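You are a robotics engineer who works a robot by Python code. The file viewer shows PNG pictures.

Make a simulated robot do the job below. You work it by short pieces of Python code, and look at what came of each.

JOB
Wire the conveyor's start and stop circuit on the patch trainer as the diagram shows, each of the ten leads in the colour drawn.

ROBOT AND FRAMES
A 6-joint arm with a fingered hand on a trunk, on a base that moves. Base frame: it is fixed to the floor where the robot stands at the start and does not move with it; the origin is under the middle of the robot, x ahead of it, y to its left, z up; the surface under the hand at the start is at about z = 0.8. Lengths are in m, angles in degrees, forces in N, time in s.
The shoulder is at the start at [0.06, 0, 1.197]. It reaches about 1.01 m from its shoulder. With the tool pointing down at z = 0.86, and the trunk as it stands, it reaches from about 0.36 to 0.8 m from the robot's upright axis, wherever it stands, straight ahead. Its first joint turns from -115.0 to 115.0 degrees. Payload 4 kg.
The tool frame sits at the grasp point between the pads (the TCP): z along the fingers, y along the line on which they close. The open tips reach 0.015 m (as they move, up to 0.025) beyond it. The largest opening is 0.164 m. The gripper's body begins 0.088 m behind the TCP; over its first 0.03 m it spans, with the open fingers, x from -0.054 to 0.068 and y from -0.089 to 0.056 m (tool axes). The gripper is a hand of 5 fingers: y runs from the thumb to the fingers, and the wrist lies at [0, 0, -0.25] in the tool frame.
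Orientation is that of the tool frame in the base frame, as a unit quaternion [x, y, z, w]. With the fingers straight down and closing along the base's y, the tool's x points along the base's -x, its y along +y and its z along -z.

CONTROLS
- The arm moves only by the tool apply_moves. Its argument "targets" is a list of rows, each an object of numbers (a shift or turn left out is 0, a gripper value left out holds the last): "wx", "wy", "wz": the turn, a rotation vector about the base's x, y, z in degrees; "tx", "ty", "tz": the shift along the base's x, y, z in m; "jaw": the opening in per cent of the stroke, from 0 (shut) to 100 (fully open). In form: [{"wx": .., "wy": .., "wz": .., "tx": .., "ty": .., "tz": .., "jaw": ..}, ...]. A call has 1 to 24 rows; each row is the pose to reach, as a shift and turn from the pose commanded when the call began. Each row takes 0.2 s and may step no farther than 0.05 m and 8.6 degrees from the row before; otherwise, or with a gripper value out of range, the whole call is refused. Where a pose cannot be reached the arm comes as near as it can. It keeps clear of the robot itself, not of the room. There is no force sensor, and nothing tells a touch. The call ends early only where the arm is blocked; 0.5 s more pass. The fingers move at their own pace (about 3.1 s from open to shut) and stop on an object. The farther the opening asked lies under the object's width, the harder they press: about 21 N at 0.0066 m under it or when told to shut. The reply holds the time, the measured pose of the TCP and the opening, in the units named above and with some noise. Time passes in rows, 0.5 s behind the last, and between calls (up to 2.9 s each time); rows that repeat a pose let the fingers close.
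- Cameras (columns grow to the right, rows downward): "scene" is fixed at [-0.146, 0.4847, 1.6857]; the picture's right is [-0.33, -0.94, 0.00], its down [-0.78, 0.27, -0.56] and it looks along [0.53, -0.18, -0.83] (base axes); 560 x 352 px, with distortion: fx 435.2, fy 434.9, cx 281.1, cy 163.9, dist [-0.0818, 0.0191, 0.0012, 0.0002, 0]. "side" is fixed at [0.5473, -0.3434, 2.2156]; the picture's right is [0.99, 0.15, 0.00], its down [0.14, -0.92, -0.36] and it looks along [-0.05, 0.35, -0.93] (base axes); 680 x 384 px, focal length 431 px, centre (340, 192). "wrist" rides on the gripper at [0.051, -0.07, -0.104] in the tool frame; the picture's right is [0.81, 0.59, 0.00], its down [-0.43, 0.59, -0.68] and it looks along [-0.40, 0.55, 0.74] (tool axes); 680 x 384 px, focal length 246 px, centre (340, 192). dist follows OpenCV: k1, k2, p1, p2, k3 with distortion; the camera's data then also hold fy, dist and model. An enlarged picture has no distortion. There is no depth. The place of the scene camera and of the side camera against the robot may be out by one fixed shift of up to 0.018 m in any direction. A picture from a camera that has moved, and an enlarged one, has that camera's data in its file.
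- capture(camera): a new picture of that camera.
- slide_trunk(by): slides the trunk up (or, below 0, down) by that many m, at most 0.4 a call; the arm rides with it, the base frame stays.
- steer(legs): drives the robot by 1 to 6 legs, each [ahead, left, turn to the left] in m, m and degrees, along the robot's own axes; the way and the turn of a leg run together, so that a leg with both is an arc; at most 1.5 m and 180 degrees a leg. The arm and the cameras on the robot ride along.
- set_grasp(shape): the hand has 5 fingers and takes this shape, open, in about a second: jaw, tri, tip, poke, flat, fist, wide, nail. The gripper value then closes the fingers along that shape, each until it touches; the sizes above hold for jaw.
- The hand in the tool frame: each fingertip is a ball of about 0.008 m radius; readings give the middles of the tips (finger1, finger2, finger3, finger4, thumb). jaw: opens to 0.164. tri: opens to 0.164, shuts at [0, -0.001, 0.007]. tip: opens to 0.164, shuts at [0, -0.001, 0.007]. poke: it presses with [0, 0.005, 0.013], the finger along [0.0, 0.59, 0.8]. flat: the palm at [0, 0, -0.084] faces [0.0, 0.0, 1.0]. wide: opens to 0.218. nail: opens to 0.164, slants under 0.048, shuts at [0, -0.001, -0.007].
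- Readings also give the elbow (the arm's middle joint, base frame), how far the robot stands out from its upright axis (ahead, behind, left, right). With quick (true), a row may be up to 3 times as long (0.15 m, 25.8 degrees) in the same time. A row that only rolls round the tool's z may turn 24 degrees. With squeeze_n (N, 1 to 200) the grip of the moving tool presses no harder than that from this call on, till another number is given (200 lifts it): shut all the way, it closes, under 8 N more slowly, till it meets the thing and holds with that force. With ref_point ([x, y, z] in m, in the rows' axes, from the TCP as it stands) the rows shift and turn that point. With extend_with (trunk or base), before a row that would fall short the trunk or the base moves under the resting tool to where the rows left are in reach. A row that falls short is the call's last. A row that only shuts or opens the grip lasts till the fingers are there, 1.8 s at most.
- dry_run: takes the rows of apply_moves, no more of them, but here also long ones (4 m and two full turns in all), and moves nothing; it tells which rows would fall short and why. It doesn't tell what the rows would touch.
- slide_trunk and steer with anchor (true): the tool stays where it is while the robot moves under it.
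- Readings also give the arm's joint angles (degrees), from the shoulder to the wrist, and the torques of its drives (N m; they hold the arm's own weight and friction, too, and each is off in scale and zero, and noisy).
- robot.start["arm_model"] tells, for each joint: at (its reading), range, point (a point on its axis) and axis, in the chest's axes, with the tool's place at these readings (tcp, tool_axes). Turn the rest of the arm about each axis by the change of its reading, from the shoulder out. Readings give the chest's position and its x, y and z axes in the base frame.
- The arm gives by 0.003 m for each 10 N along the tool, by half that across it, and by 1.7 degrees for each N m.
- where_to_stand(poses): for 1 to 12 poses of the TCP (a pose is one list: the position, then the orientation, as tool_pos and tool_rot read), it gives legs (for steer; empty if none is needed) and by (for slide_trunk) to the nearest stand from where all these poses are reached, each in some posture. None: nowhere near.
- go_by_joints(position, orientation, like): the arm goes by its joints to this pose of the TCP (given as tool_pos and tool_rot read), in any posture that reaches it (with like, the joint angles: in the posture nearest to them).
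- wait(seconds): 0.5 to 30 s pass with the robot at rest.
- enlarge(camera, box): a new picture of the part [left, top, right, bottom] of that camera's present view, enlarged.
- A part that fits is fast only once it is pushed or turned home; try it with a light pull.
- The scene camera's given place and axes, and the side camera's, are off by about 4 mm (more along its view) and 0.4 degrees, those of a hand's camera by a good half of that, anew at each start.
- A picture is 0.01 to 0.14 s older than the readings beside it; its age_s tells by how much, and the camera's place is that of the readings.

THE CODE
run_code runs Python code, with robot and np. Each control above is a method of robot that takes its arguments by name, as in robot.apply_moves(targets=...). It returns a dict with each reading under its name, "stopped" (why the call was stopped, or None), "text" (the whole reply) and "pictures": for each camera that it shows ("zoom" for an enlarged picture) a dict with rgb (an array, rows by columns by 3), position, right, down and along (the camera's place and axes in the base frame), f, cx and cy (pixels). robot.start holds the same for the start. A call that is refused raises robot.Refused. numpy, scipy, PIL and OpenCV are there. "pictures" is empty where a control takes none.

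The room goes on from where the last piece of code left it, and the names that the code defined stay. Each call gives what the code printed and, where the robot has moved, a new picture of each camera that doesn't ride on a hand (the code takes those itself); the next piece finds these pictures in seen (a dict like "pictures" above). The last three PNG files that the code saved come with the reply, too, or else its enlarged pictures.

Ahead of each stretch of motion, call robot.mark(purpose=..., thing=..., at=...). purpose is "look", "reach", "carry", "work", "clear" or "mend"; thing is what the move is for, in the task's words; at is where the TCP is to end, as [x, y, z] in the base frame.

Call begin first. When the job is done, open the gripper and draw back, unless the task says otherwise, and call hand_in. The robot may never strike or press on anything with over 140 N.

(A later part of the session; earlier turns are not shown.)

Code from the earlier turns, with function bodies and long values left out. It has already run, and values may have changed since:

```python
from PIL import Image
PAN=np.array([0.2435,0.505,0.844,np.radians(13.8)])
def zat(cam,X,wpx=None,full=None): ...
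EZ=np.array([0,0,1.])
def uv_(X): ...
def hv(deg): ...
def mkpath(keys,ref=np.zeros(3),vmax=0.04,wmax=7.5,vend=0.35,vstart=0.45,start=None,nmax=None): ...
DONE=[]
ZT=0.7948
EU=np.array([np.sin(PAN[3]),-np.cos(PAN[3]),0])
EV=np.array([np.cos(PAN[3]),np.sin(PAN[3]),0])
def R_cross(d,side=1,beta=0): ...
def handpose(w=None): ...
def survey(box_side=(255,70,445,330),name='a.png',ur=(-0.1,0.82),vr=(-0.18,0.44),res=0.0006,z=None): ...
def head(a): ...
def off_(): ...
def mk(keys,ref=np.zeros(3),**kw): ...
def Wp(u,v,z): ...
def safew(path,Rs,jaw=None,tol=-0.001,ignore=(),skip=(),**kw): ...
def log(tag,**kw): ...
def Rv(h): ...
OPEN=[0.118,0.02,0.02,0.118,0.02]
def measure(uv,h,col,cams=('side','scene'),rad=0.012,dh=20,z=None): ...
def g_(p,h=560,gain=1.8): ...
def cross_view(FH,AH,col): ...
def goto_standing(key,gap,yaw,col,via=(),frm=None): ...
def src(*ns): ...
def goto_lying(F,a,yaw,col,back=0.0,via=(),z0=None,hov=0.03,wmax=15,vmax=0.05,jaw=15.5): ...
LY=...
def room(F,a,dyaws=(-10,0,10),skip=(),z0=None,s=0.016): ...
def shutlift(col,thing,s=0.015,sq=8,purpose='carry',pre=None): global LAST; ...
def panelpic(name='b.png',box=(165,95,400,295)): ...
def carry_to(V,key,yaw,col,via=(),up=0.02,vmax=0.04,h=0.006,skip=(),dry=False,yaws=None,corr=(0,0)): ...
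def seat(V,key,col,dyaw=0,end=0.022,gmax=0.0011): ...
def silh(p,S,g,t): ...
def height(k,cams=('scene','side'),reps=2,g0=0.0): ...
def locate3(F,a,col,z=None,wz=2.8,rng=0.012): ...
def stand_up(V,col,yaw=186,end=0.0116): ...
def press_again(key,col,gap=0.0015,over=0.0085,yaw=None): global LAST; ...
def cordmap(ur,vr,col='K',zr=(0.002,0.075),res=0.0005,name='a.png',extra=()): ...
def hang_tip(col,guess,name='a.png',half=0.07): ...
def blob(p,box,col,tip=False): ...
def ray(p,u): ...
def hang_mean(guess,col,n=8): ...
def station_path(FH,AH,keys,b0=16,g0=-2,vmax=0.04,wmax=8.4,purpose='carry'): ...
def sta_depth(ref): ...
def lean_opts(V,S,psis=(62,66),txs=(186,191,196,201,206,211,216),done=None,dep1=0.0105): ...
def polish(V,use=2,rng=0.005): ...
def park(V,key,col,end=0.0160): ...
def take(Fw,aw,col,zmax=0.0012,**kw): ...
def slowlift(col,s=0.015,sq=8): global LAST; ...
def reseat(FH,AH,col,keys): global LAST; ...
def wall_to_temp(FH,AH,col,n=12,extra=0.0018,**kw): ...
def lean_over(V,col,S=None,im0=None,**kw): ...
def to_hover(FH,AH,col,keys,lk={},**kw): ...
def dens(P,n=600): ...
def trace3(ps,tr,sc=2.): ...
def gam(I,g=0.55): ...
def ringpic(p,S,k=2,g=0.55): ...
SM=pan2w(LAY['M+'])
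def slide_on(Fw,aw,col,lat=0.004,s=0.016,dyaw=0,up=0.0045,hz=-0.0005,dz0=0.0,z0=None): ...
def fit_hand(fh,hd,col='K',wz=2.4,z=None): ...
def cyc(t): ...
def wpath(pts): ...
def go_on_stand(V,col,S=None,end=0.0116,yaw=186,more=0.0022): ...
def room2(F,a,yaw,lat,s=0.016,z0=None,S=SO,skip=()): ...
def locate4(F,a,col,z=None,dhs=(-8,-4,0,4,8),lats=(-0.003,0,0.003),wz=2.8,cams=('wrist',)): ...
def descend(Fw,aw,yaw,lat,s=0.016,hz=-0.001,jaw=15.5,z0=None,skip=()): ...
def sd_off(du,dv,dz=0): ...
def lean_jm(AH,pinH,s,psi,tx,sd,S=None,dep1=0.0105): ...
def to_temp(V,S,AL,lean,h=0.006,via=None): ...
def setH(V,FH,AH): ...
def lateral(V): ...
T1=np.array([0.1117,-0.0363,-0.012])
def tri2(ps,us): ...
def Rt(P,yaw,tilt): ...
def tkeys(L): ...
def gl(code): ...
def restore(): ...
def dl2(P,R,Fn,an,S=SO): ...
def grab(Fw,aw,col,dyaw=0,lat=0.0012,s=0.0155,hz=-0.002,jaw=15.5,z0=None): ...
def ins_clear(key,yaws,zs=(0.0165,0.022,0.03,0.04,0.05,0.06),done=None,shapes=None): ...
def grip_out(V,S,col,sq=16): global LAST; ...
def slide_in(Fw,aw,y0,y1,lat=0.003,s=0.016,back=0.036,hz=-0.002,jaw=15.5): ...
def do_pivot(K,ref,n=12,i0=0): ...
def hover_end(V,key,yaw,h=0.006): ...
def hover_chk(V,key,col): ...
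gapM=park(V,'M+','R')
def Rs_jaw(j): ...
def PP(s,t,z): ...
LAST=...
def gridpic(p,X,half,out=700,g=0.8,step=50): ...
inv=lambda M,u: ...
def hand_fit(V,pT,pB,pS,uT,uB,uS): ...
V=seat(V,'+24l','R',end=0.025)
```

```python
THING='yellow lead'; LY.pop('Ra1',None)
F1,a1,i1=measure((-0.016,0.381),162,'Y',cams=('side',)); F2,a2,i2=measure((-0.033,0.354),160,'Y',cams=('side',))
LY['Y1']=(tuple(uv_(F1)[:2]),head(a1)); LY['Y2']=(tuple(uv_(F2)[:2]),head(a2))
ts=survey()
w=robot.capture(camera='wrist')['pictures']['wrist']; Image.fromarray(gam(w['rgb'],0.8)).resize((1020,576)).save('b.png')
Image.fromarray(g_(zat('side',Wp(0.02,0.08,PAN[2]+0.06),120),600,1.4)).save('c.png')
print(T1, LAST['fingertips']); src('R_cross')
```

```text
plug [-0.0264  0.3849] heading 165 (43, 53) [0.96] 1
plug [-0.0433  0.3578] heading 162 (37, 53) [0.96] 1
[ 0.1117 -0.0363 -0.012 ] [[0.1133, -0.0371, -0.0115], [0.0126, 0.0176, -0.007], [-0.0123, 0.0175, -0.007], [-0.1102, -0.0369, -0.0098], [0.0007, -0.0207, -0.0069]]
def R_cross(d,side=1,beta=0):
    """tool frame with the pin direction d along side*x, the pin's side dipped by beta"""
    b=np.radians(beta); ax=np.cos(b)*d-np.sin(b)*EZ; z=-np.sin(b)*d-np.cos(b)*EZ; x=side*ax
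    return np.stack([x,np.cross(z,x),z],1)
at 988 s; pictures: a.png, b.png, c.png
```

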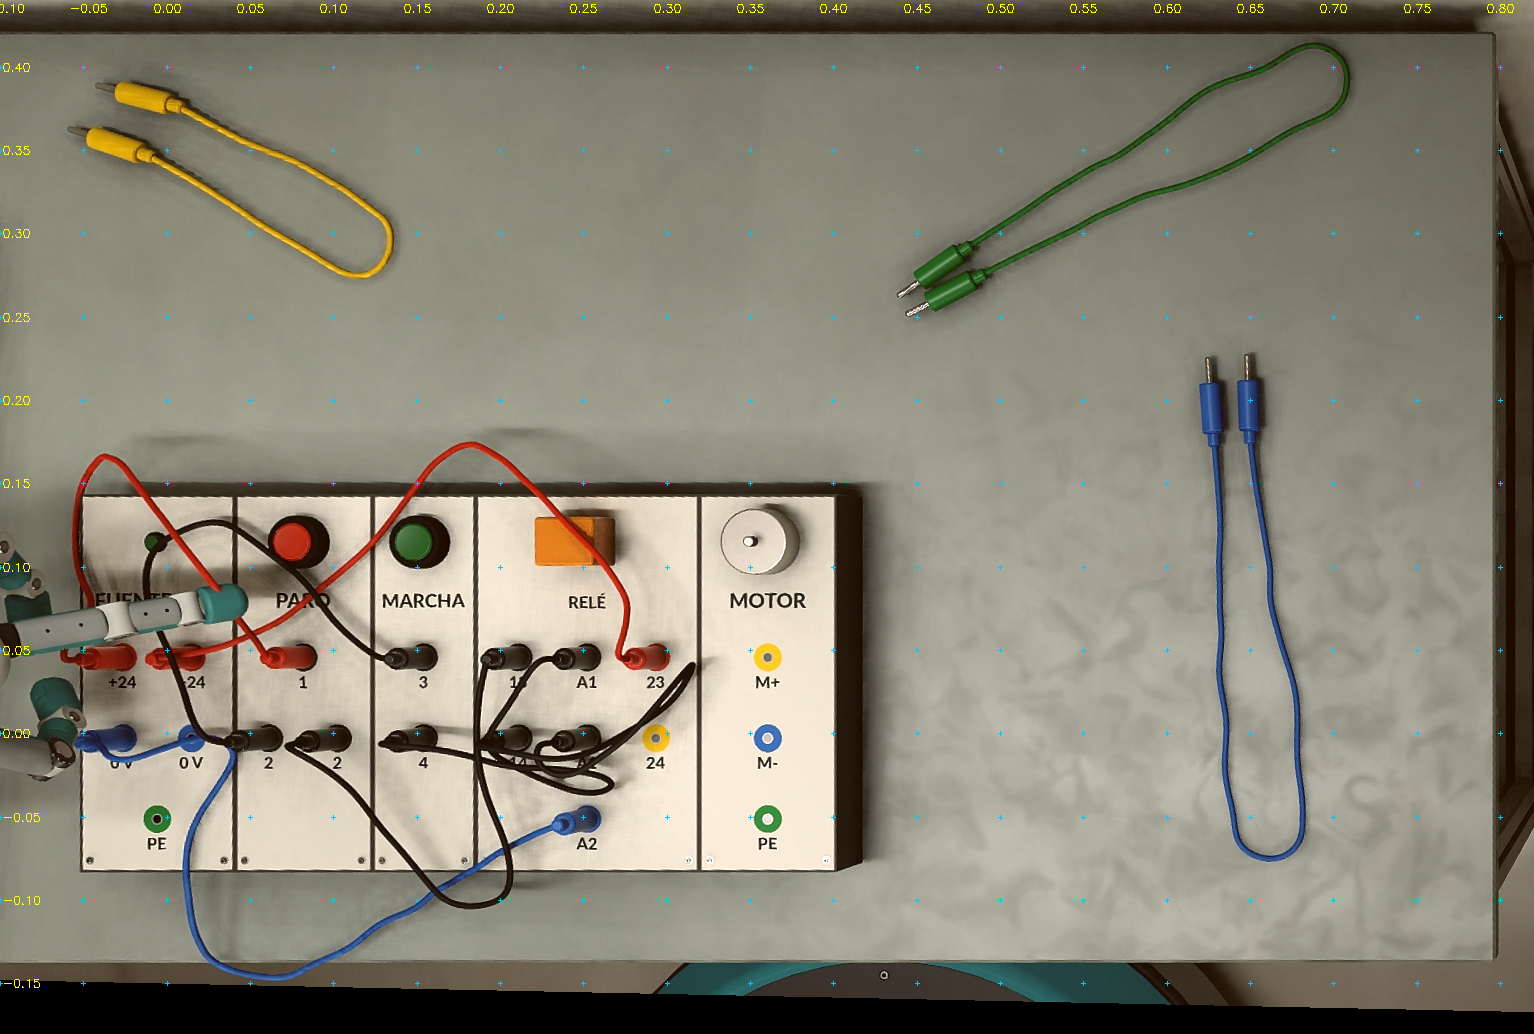

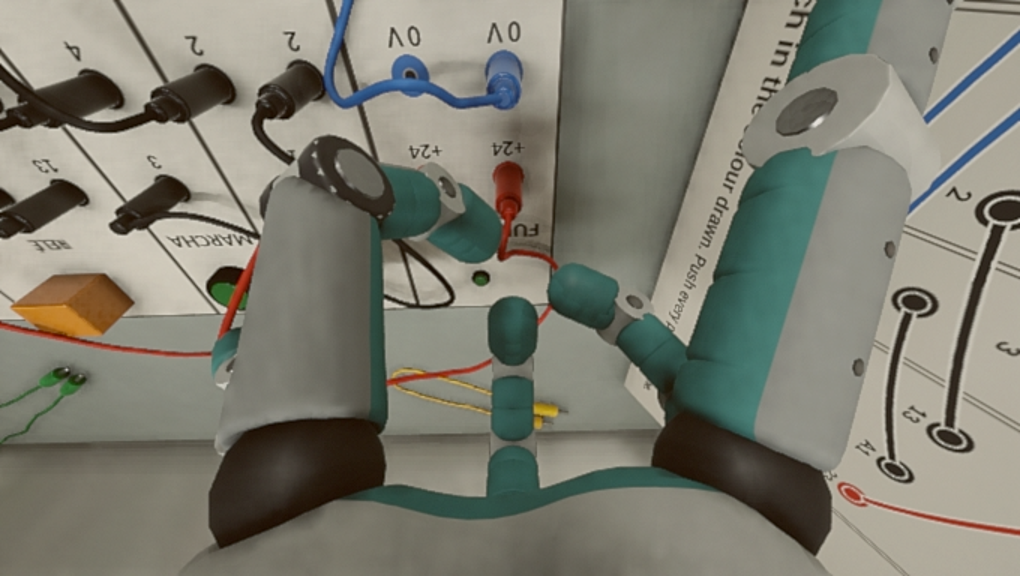

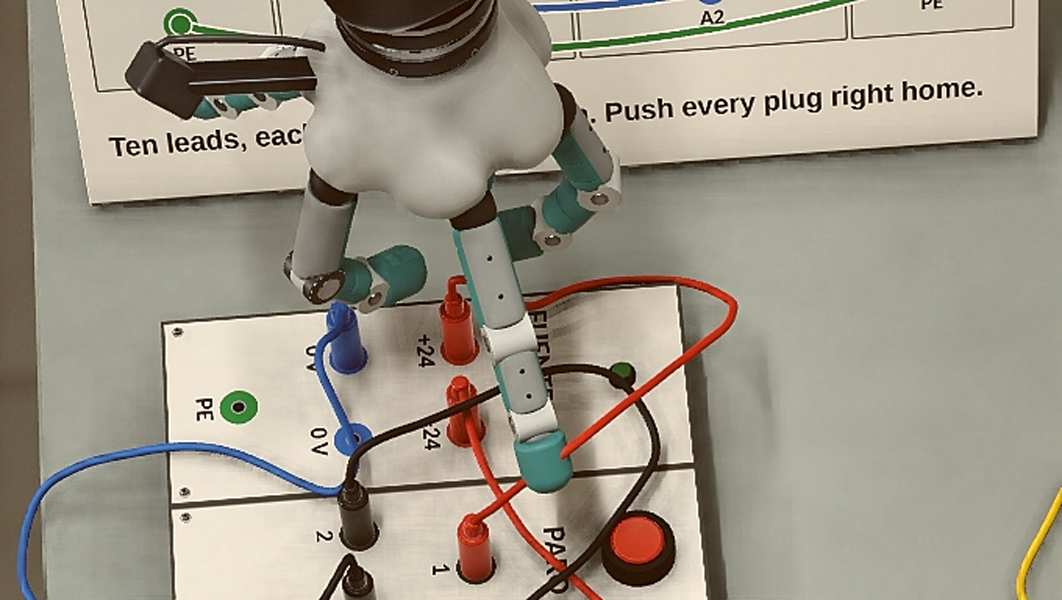

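```python
ph,R=handpose(); X=ph+R@np.array(LAST['fingertips'][3]); print(np.round(uv_(X),3))
ims=[g_(zat(c,X,w),340,1.4) for c,w in (('scene',60),('side',50),('wrist',200))]; Image.fromarray(np.hstack(ims)).save('a.png')
```

```text
[0.113 0.08  0.921]
at 988 s; pictures: a.png
```

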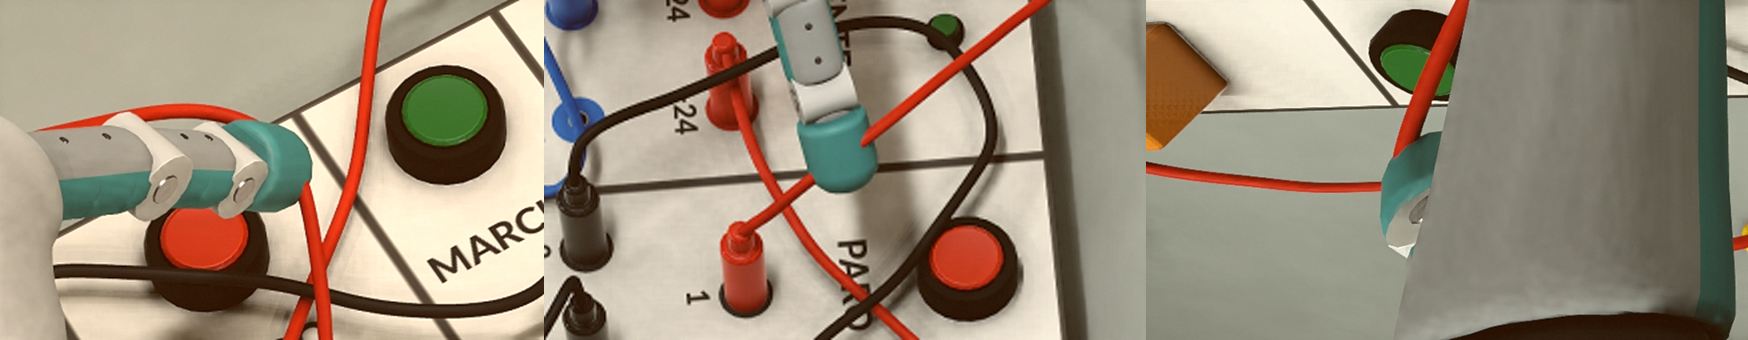

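```python
before=[g_(zat(c,X,w),340,1.4) for c,w in (('scene',60),('side',50))]
robot.mark(purpose='reach',thing=THING,at=list(map(float,Wp(0.23,0.3,ZT+0.03))))
keys=[(Wp(-0.002,0.047,PAN[2]+0.125),Rv(213)),(Wp(0.05,0.13,PAN[2]+0.155),Rv(195)),(Wp(0.12,0.235,PAN[2]+0.11),Rv(175))]
if safew(mk(keys,vmax=0.045,wmax=8.4,vend=0.4),OPEN,jaw=15.5):
    after=[g_(zat(c,X,w),340,1.4) for c,w in (('scene',60),('side',50))]
    Image.fromarray(np.vstack([np.hstack(before),np.hstack(after)])).save('a.png'); print(height('+24l'))
```

```text
rows 9 joint margin 24 chest 0.251 step 6 min q5 40 end [-11.  51.  72.   0.  57.  16.] {}
t 990.4 err mm [-0.8  0.8 -1.3] deg 0.47 width 0.0251 q [-11.7, 49.9, 0.0, 72.7, -0.2, 57.7, 16.4]
(np.float64(-0.48913965454055847), array([-0.0138,  0.1335]), [[17, 10, 8, 7], [17, 10, 6, 8]], 0.13533026812072227)
at 990 s; pictures: scene, side, a.png
```

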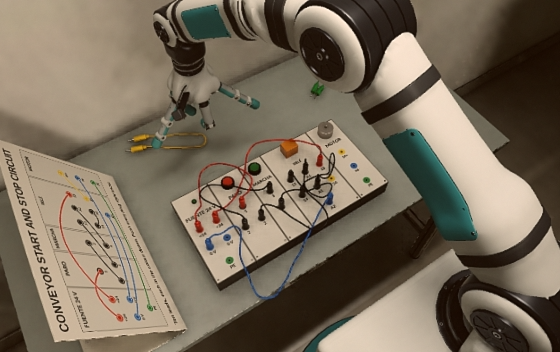

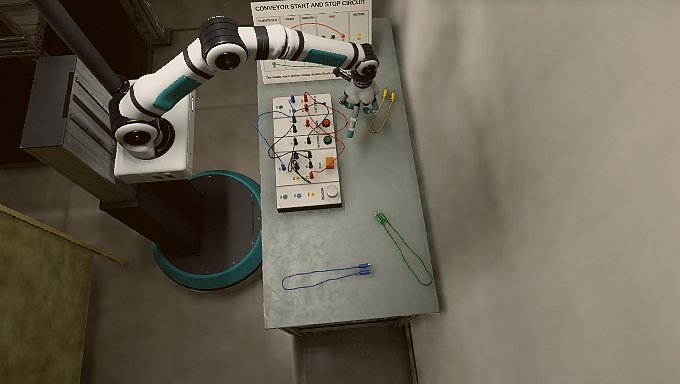

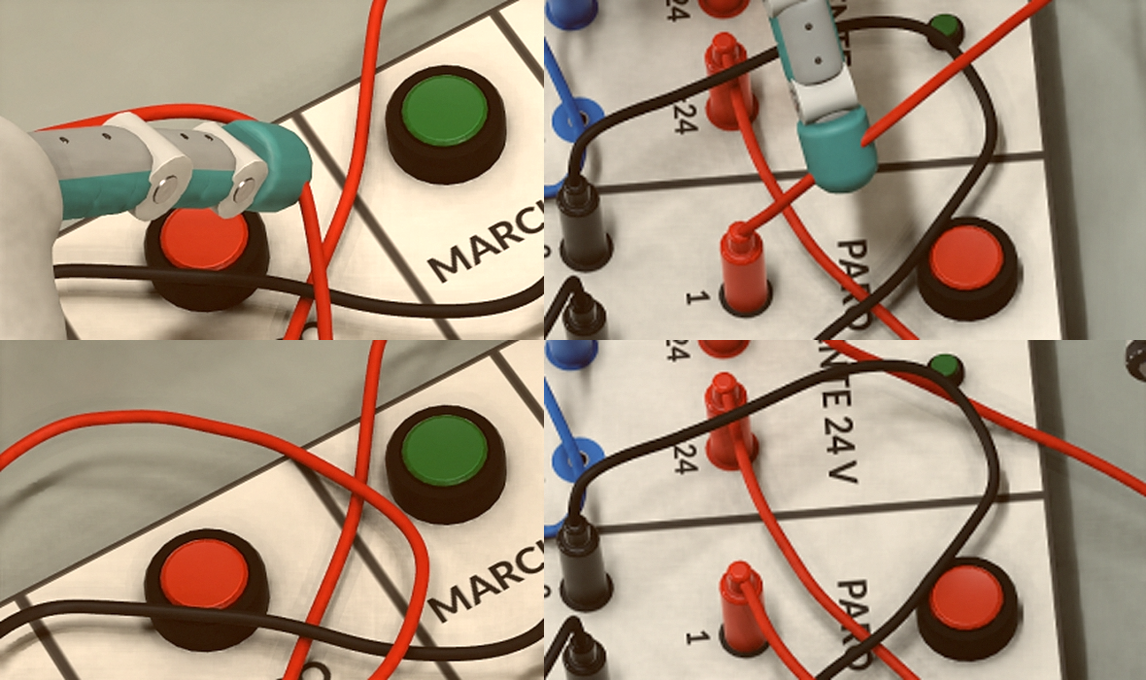

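```python
T1=np.array(LAST['fingertips'][0]); Rh=R_cross(hv(165),1,14); print(T1)
P1=Wp(0.111,0.299,ZT+0.0105)
robot.mark(purpose='reach',thing=THING+': hook its loop with a fingertip',at=list(map(float,P1-Rh@T1)))
keys=[(P1+0.075*EZ-0.025*EU-0.012*EV,R_cross(hv(167),1,11)),(P1+0.022*EZ,Rh),(P1,Rh)]
if safew(mk(keys,T1,vmax=0.035,wmax=8,vend=0.15,vstart=0.5),OPEN,jaw=15.5,tol=-0.002):
    ph,R=handpose(); X=ph+R@np.array(LAST['fingertips'][0]); print(np.round(uv_(X)[:2],4),'tip centre over table %.1f'%((X[2]-ZT)*1000),LAST['joint torques'][1:4])
    ims=[g_(zat(c,X,w),450,1.4) for c,w in (('scene',90),('side',90))]; Image.fromarray(np.hstack(ims)).save('a.png')
```

```text
[ 0.1133 -0.0371 -0.0115]
rows 9 joint margin 11 chest 0.371 step 6 min q5 59 end [ -6.  82.  33. -14.  70.  26.] {'table': 1}
t 992.5 err mm [-0.8 -1.1  0.4] deg 0.12 width 0.0251 q [-6.2, 80.4, 0.0, 36.1, -13.9, 69.1, 26.6]
[0.1127 0.2972] tip centre over table 8.3 [-32.01, -0.91, -7.21]
at 993 s; pictures: scene, side, a.png
```

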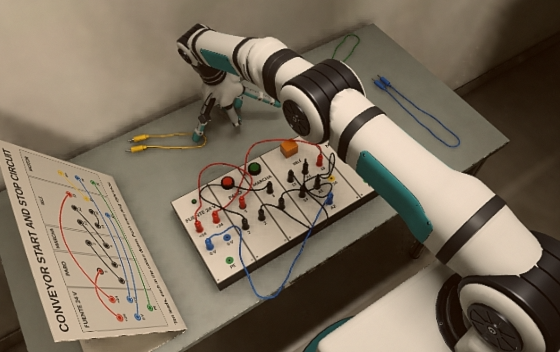

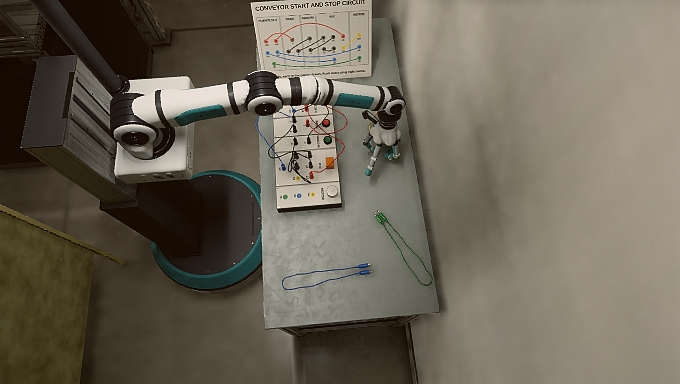

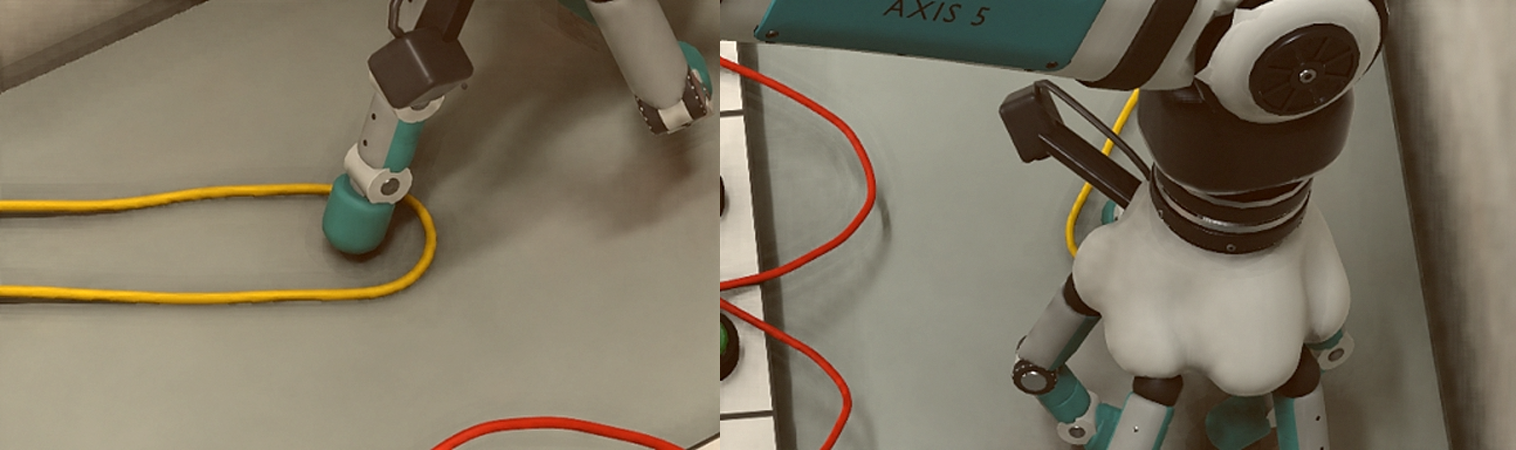

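```python
d=hv(-23); P1=X.copy(); P1[2]+=0.0005
robot.mark(purpose='work',thing=THING+': draw it within reach by its loop',at=list(map(float,P1+0.22*d-Rh@T1)))
keys=[(P1+0.05*d,Rh),(P1+0.15*d,Rh),(P1+0.22*d-0.0003*EZ,Rh)]
p1=mk(keys,T1,vmax=0.022,wmax=8,vend=0.35,vstart=0.4); o_=off_()
p2=mkpath([(P1+0.214*d+0.02*EZ-o_,Rh),(P1+0.19*d+0.06*EZ-o_,R_cross(hv(165),1,9))],T1,vmax=0.03,vend=0.6,vstart=0.4,start=p1[-1])
if safew(p1+p2,OPEN,jaw=15.5,tol=-0.003): ts=survey()
```

```text
rows 16 joint margin 13 chest 0.374 step 5 min q5 49 end [ 10.  59.  70. -11.  52.  12.] {'motor': 25, 'panel': 14, 'table': -1}
t 996.1 err mm [ 0.2 -0.5  1.9] deg 0.34 width 0.0251 q [10.2, 58.0, 0.0, 70.5, -11.4, 52.2, 11.6]
at 996 s; pictures: scene, side, a.png
```

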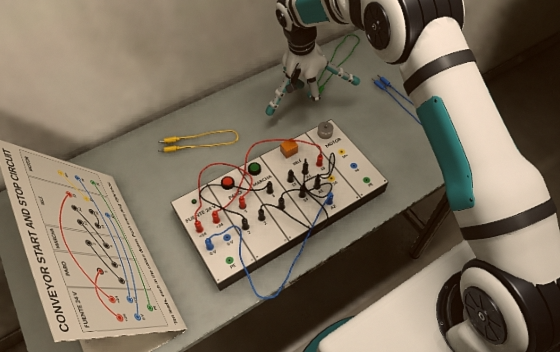

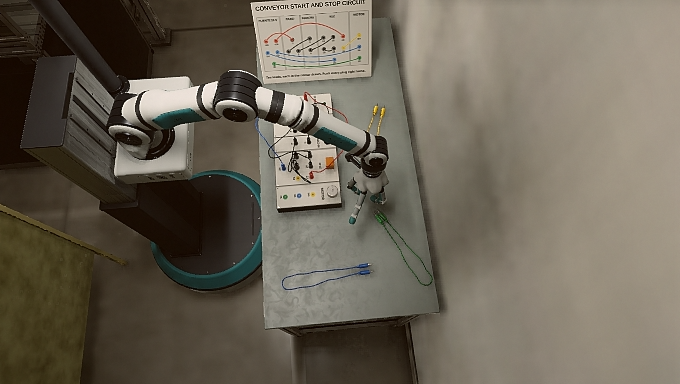

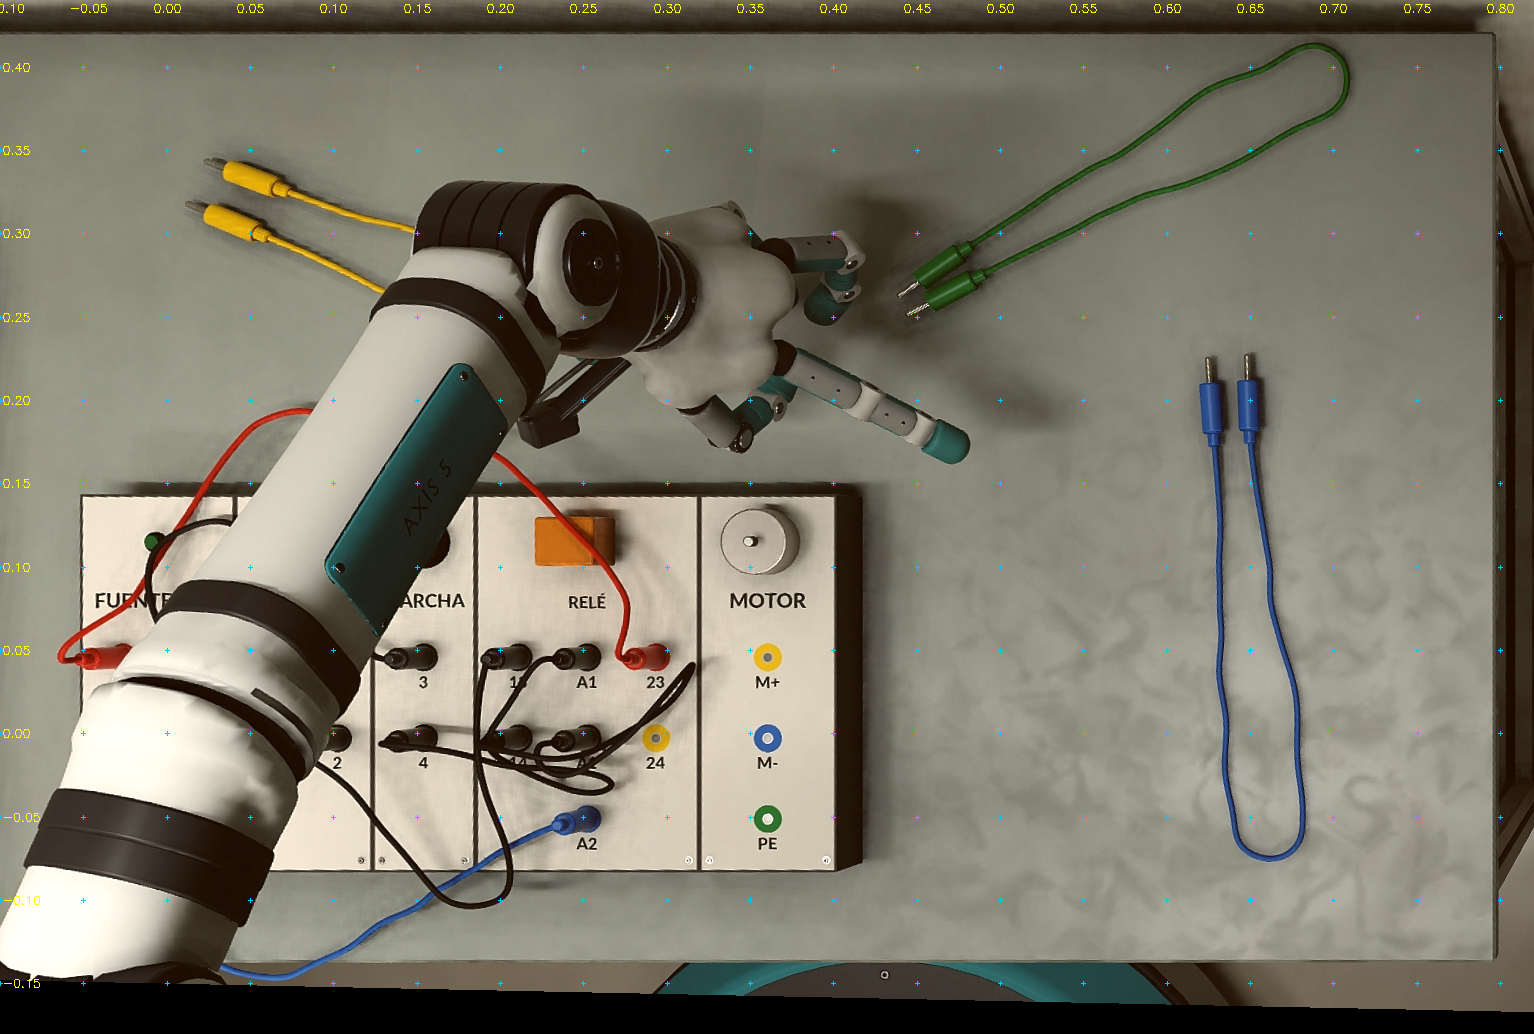

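```python
F1,a1,i1=measure((0.05,0.333),160,'Y'); F2,a2,i2=measure((0.038,0.307),160,'Y')
LY['Y1']=(tuple(uv_(F1)[:2]),head(a1)); LY['Y2']=(tuple(uv_(F2)[:2]),head(a2)); F,a=F1,a1
robot.mark(purpose='reach',thing=THING,at=list(map(float,F-0.016*a)))
LAST=robot.steer(legs=[[0.048,0,0]]); print(LAST['stopped'],LAST['clock'],LAST['robot x, y, heading'],np.round(uv_(handpose()[0]),3))
room(F,a,dyaws=(7,),skip=('Y1',))
o=goto_lying(F,a,head(a)+7,'Y',back=0.036,via=[(0.26,0.29,ZT+0.095,166),(0.13,0.31,ZT+0.09,167)],hov=0.028)
if o is not None:
    Fw,aw=o
    w=robot.capture(camera='wrist')['pictures']['wrist']; Image.fromarray(w['rgb']).resize((1360,768)).save('b.png')
```

```text
plug [0.0385 0.338 ] heading 160 (64, 94) [0.97, 0.74] 2
plug [0.0269 0.3122] heading 158 (78, 91) [0.96, 0.75] 2
None 997.5 [-0.1015, 0.1735, 13.5] [0.407 0.28  0.874]
7 {'Y2': -14} q [-16.  80.  40.  -0.  60.  29.] 18 spare tips [[-0.063, 0.324], [0.154, 0.273]]
rows 10 joint margin 24 chest 0.364 step 6 min q5 51 end [-14.  71.  54.  -0.  55.  27.] {'table': 26}
t 1000.4 err mm [-0.1  0.3 -0.3] deg 0.16 width 0.0251 q [-13.6, 70.0, 0.0, 54.7, 0.2, 54.9, 26.5]
wrist [0.0387 0.3393] heading 159 (43, 47) axial 0.0 (4.2) against the start value, mm [ 0.3  1.2 -0. ]
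at 1000 s; pictures: scene, side, a.png, b.png
```

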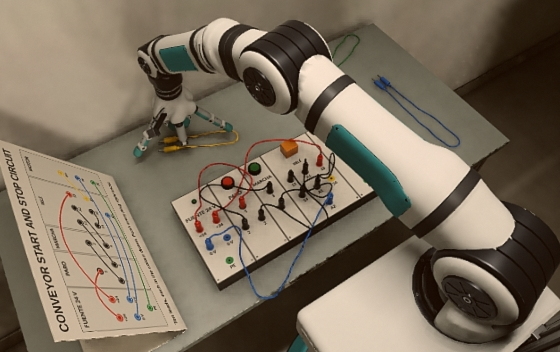

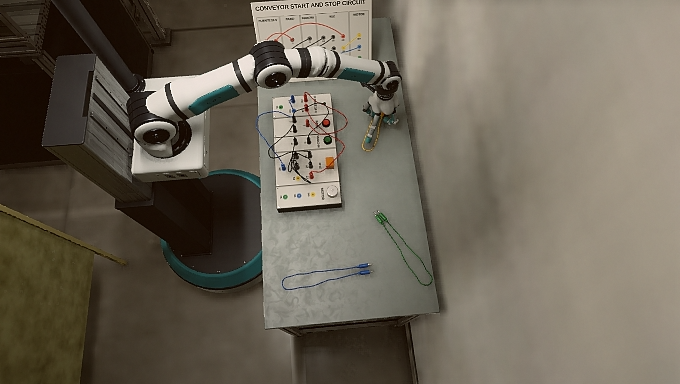

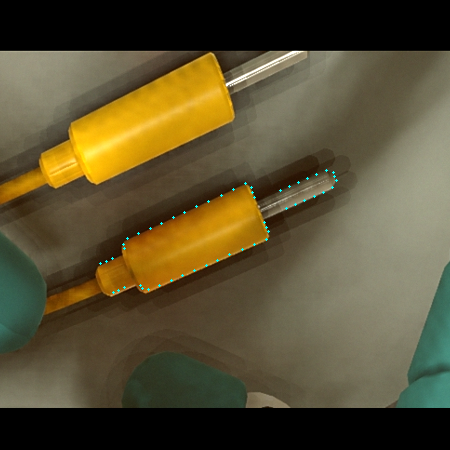

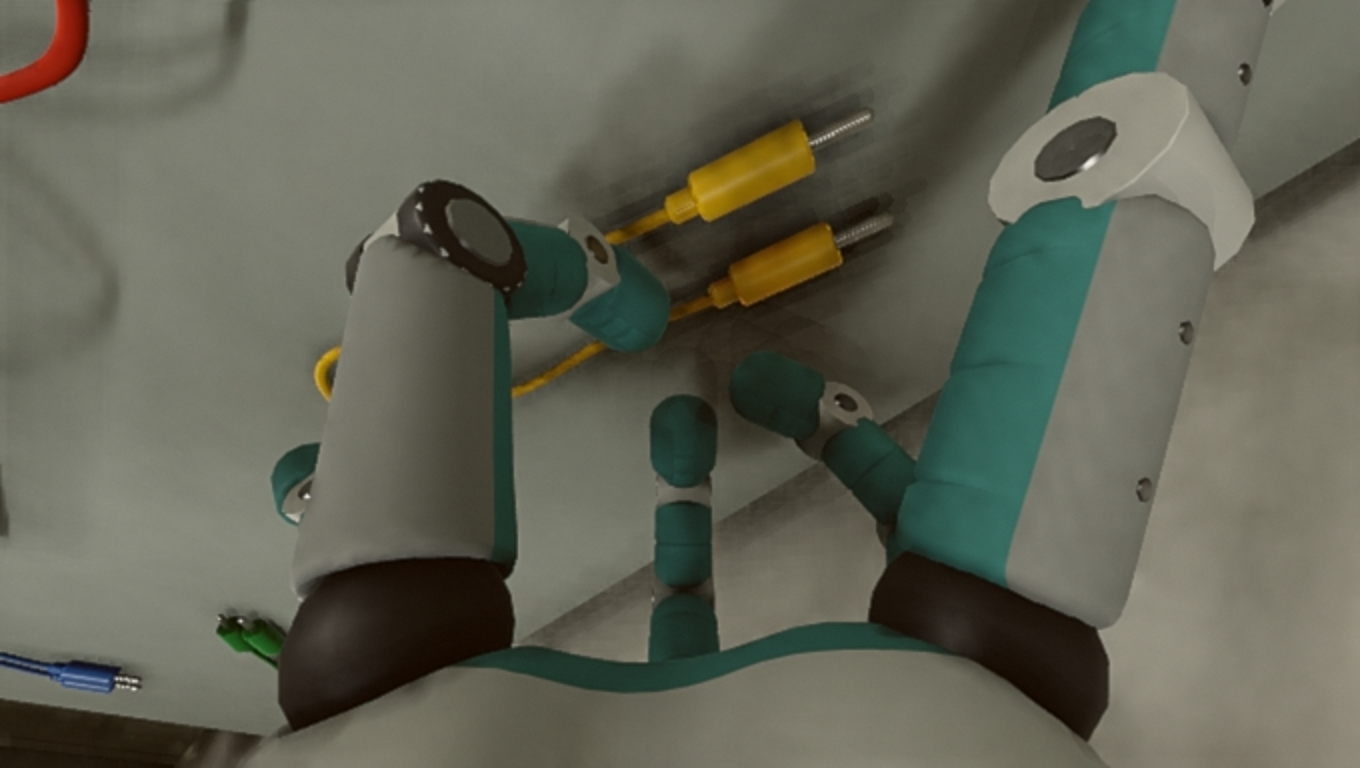

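```python
if slide_in(Fw,aw,head(aw)+7,head(aw)+7,hz=-0.0013,back=0.034):
    Fn,an=locate4(Fw,aw,'Y',dhs=(-3,0,3),lats=(-0.002,0,0.002))
    w=robot.capture(camera='wrist')['pictures']['wrist']; Image.fromarray(gam(w['rgb'],0.8)).resize((1360,768)).save('b.png')
```

```text
rows 8 joint margin 17 chest 0.397 step 3 min q5 55 end [-16.  81.  39.   0.  60.  30.] {'table': -6}
t 1002.3 err mm [-0.9 -1.   2.4] deg 0.08 width 0.0258 q [-15.6, 79.4, 0.0, 40.9, 0.0, 59.5, 29.5]
hand over surface 0.9 [-0.3 -2.   2.2] torques [-30.11, -0.89, -6.5] [-27.58, -0.87, -6.09]
[0.0397 0.339 ] heading 162 (19, 21) 2.7 in hand [16.4 -0.9 -5.2] [ 1.    0.07 -0.  ]
at 1005 s; pictures: scene, side, a.png, b.png
```

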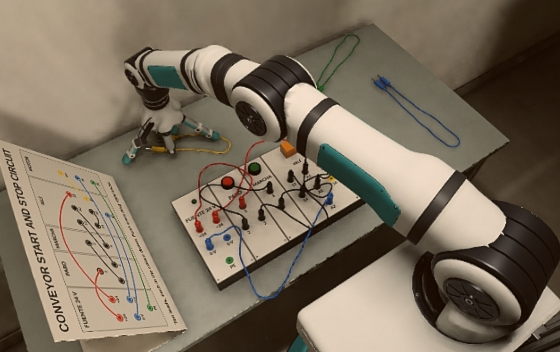

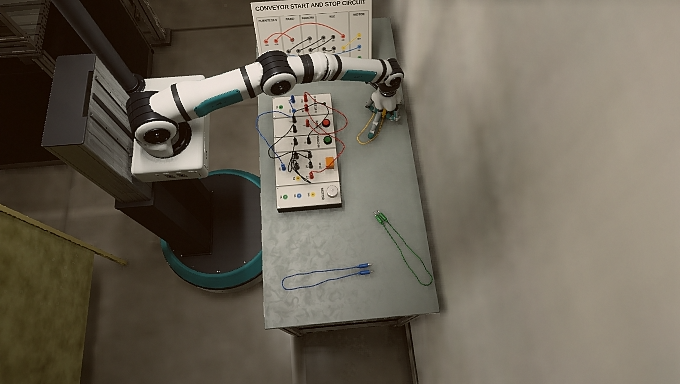

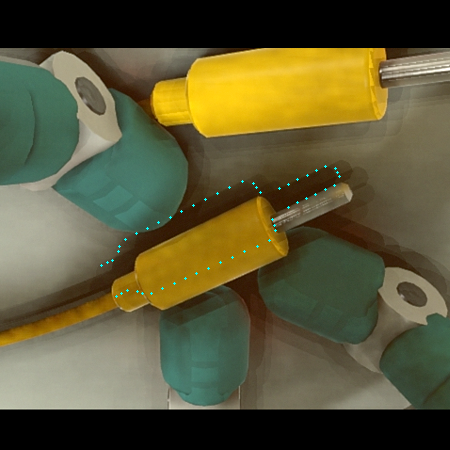

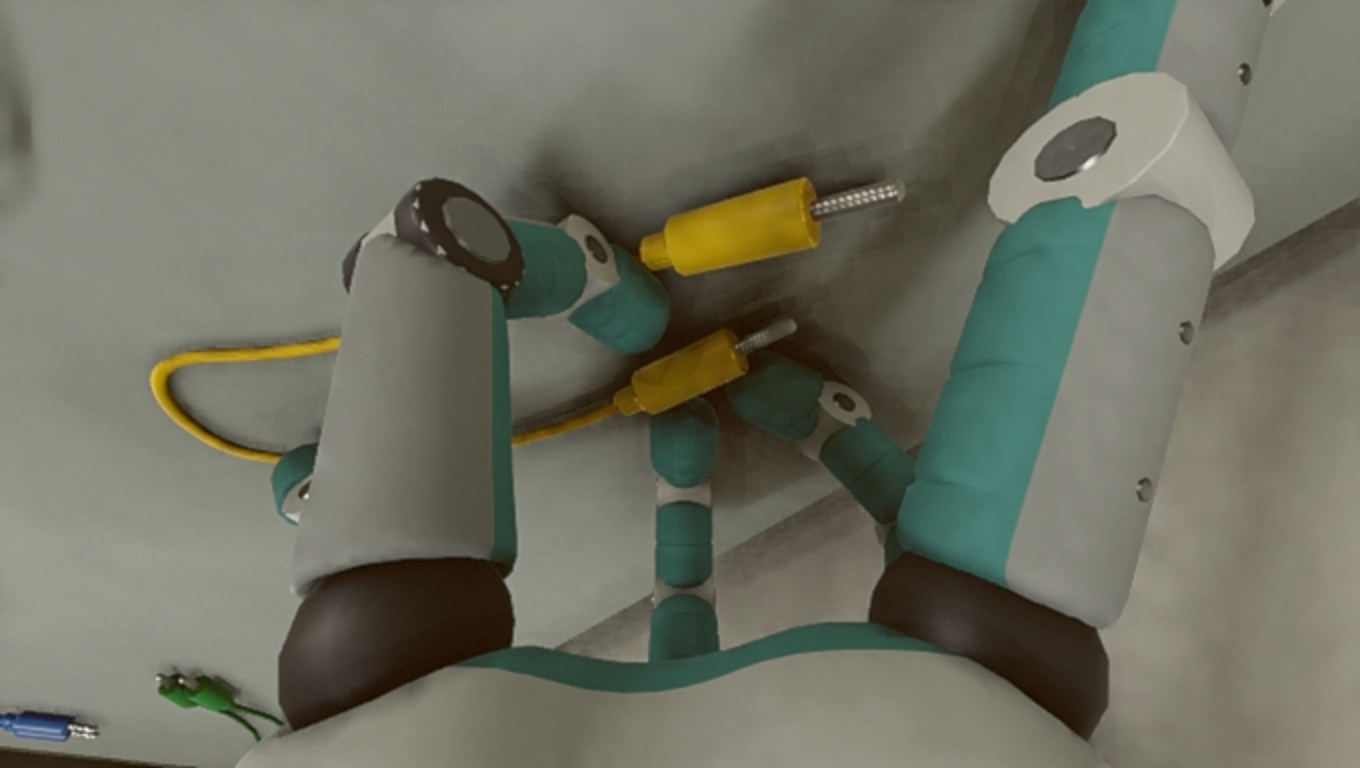

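```python
ph,R=handpose(); Fn,an=locate4(Fn+0.005*R[:,1]+0.001*an,an,'Y',dhs=(-3,0,3,6),lats=(-0.002,0,0.002))
c=R.T@(Fn-0.0162*an-ph)
if abs(c[0])<0.0027 and abs(c[1])<0.0075:
    FH,AH,im=shutlift('Y',THING,0.0162+c[0],pre=-0.0006*EZ+0.0015*R[:,1]+max(0,c[0]-0.0005)*R[:,0]); Image.fromarray(gam(im,0.8)).save('b.png')
```

```text
[0.0406 0.3439] heading 162 (36, 40) 5.9 in hand [16.7  4.  -5.2] [1.   0.06 0.  ]
shut 0.0237 1006.1
look first
at 1008 s; pictures: scene, side, a.png, b.png
```

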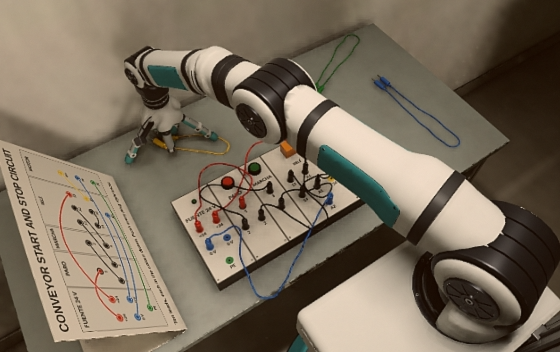

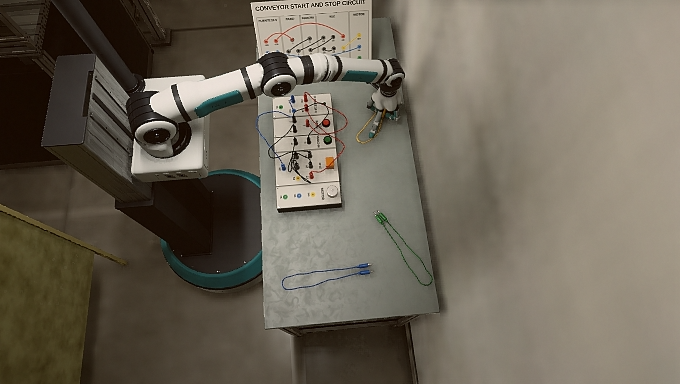

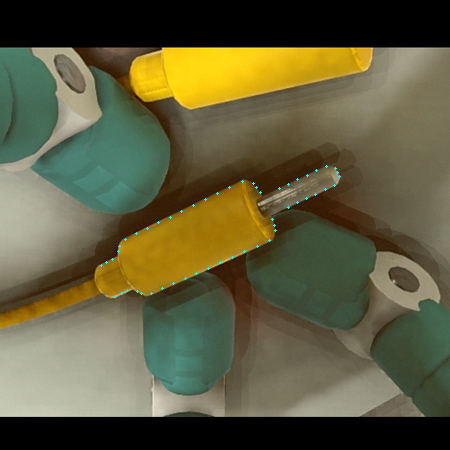

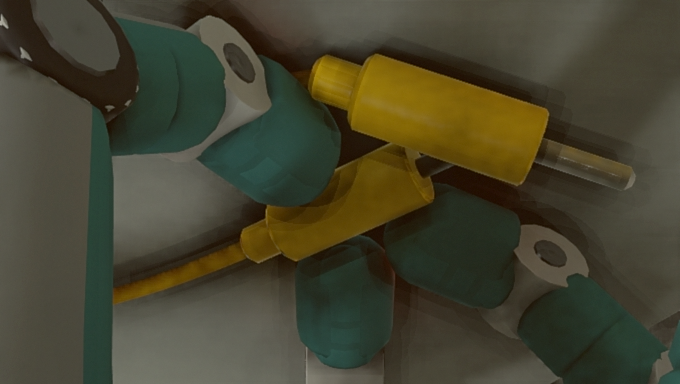

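```python
ph,R=handpose(); print(np.round(np.array(LAST['fingertips'])*1000,1),(ph[2]-ZT)*1000,LAST['joint torques'],LAST['gripper_width'])
X=ph+R@np.array([0.01,-0.015,-0.006]); ims=[g_(zat(c,X,w),500,1.6) for c,w in (('scene',70),('side',70))]; Image.fromarray(np.hstack(ims)).save('a.png')
w=robot.capture(camera='wrist')['pictures']['wrist']; Image.fromarray(gam(w['rgb'],0.7)).resize((1360,768)).save('b.png')
```

```text
[[ 108.1  -34.2   -6.8]
 [  11.1   14.3   -8. ]
 [ -11.    15.4   -8.1]
 [-107.6  -34.9   -6.7]
 [   0.   -18.1   -8.1]] 0.7922306623129316 [0.04, -27.51, -1.69, -6.53, 0.07, -0.34, 0.02] 0.0237
at 1008 s; pictures: a.png, b.png
```

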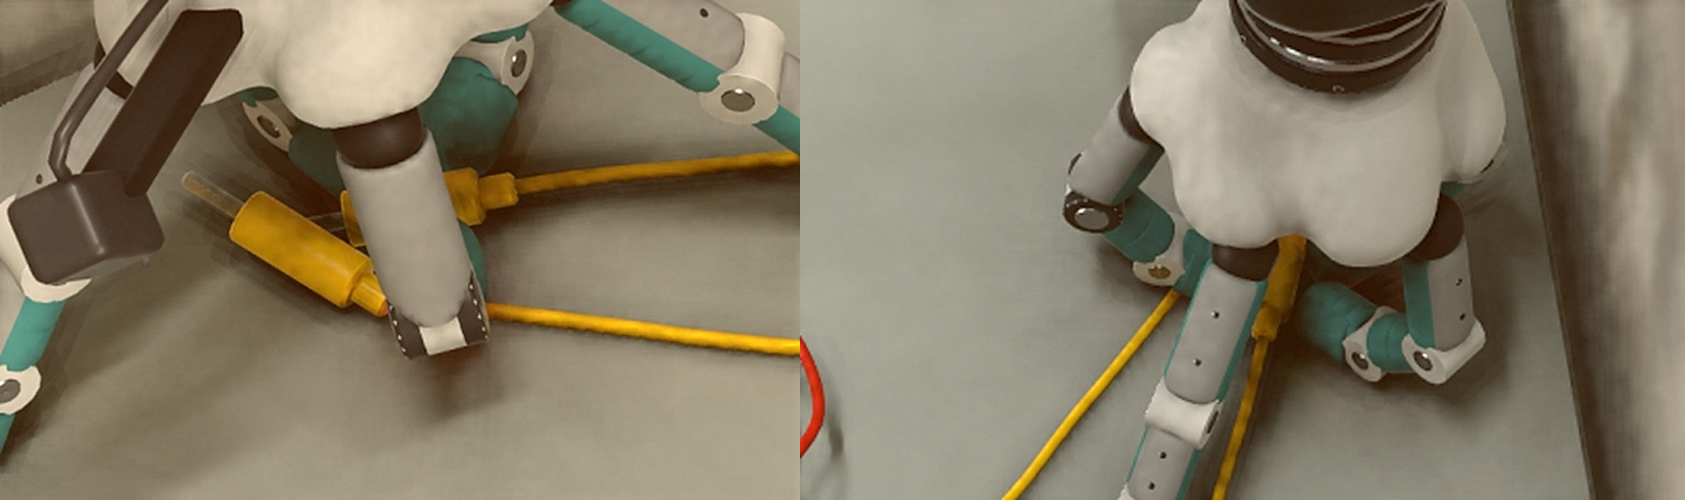

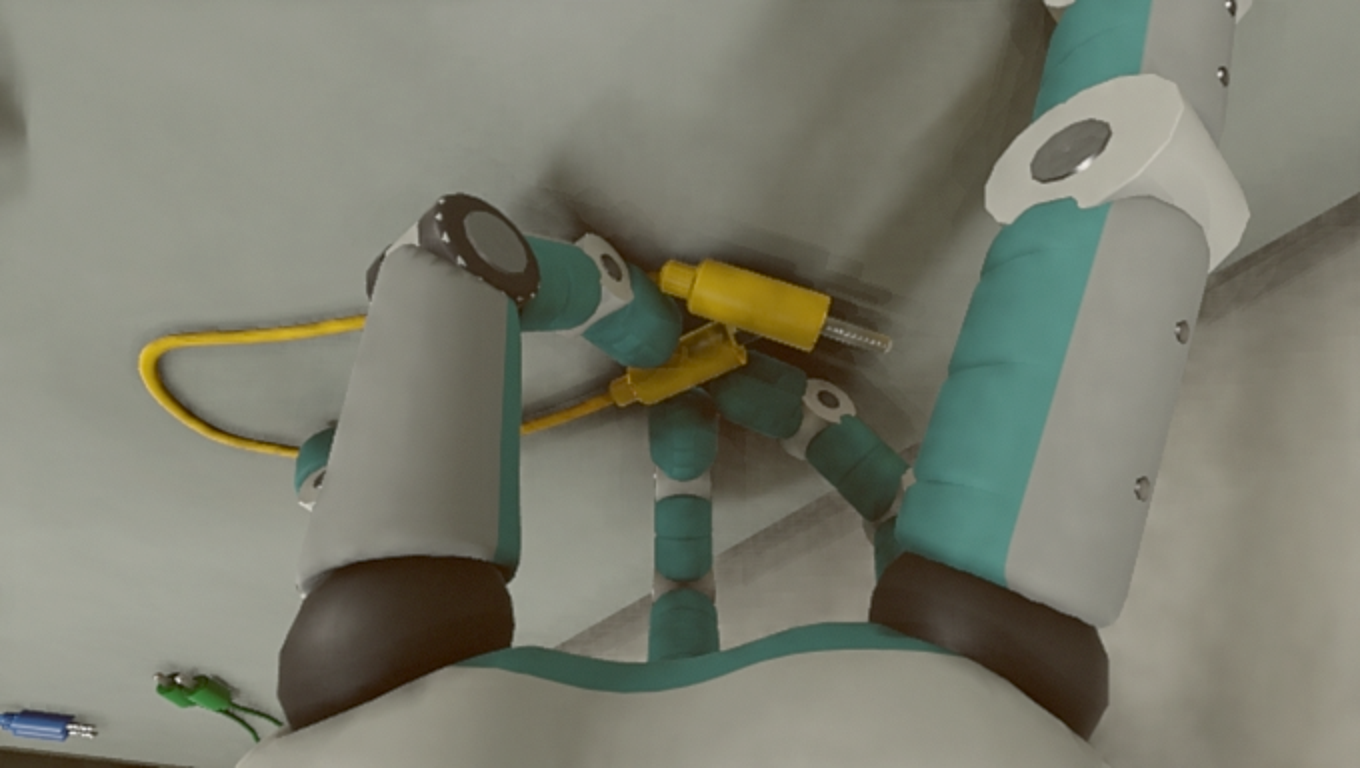

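```python
r=robot.capture(camera='wrist'); print({k:r[k] for k in r if k not in('pictures','text')})
```

```text
{'stopped': None, 'taken': ''}
at 1008 s; pictures: none, as the robot has not moved
```

```python
robot.mark(purpose='carry',thing=THING,at=list(map(float,Wp(0.45,-0.0675,PAN[2]+0.004))))
b=-R[:,0]; rows=[dict(tx=float(b[0]*k),ty=float(b[1]*k),tz=z,jaw=0) for k,z in ((0,0.001),(0,0.003),(0.002,0.008),(0.008,0.016),(0.018,0.024),(0.028,0.03))]
LAST=robot.apply_moves(targets=rows,squeeze_n=7); log('lifted'); print(LAST['gripper_width'])
FH,AH,im=cross_view(np.array([0.0165,-0.0015,-0.006]),np.array([1.,0,0]),'Y'); Image.fromarray(gam(im,0.8)).save('a.png')
w=robot.capture(camera='wrist')['pictures']['wrist']; Image.fromarray(gam(w['rgb'],0.7)).resize((1360,768)).save('b.png')
```

```text
lifted tips R [101.7  12.8  12.7  97.2  14.4] z [ 0.8 -7.7 -9.   4.5 -8.4] az [ -18.   56.  123. -162.  -87.] tq [-0.07, -29.78, -0.87, -7.21, -0.01, 0.06, 0.17]
0.0137
front [18.5 -1.8 -6.8] axis [ 0.998 -0.023 -0.06 ] psi -3 (37, 38) ['T s=17.4 d=13.2', 'f2 s=11.5 d=12.3', 'f3 s=25.5 d=12.5'] off chord 3.2 | tip [0.0494 0.3359] -8.2 over panel tilt 93.5
at 1009 s; pictures: scene, side, a.png, b.png
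```

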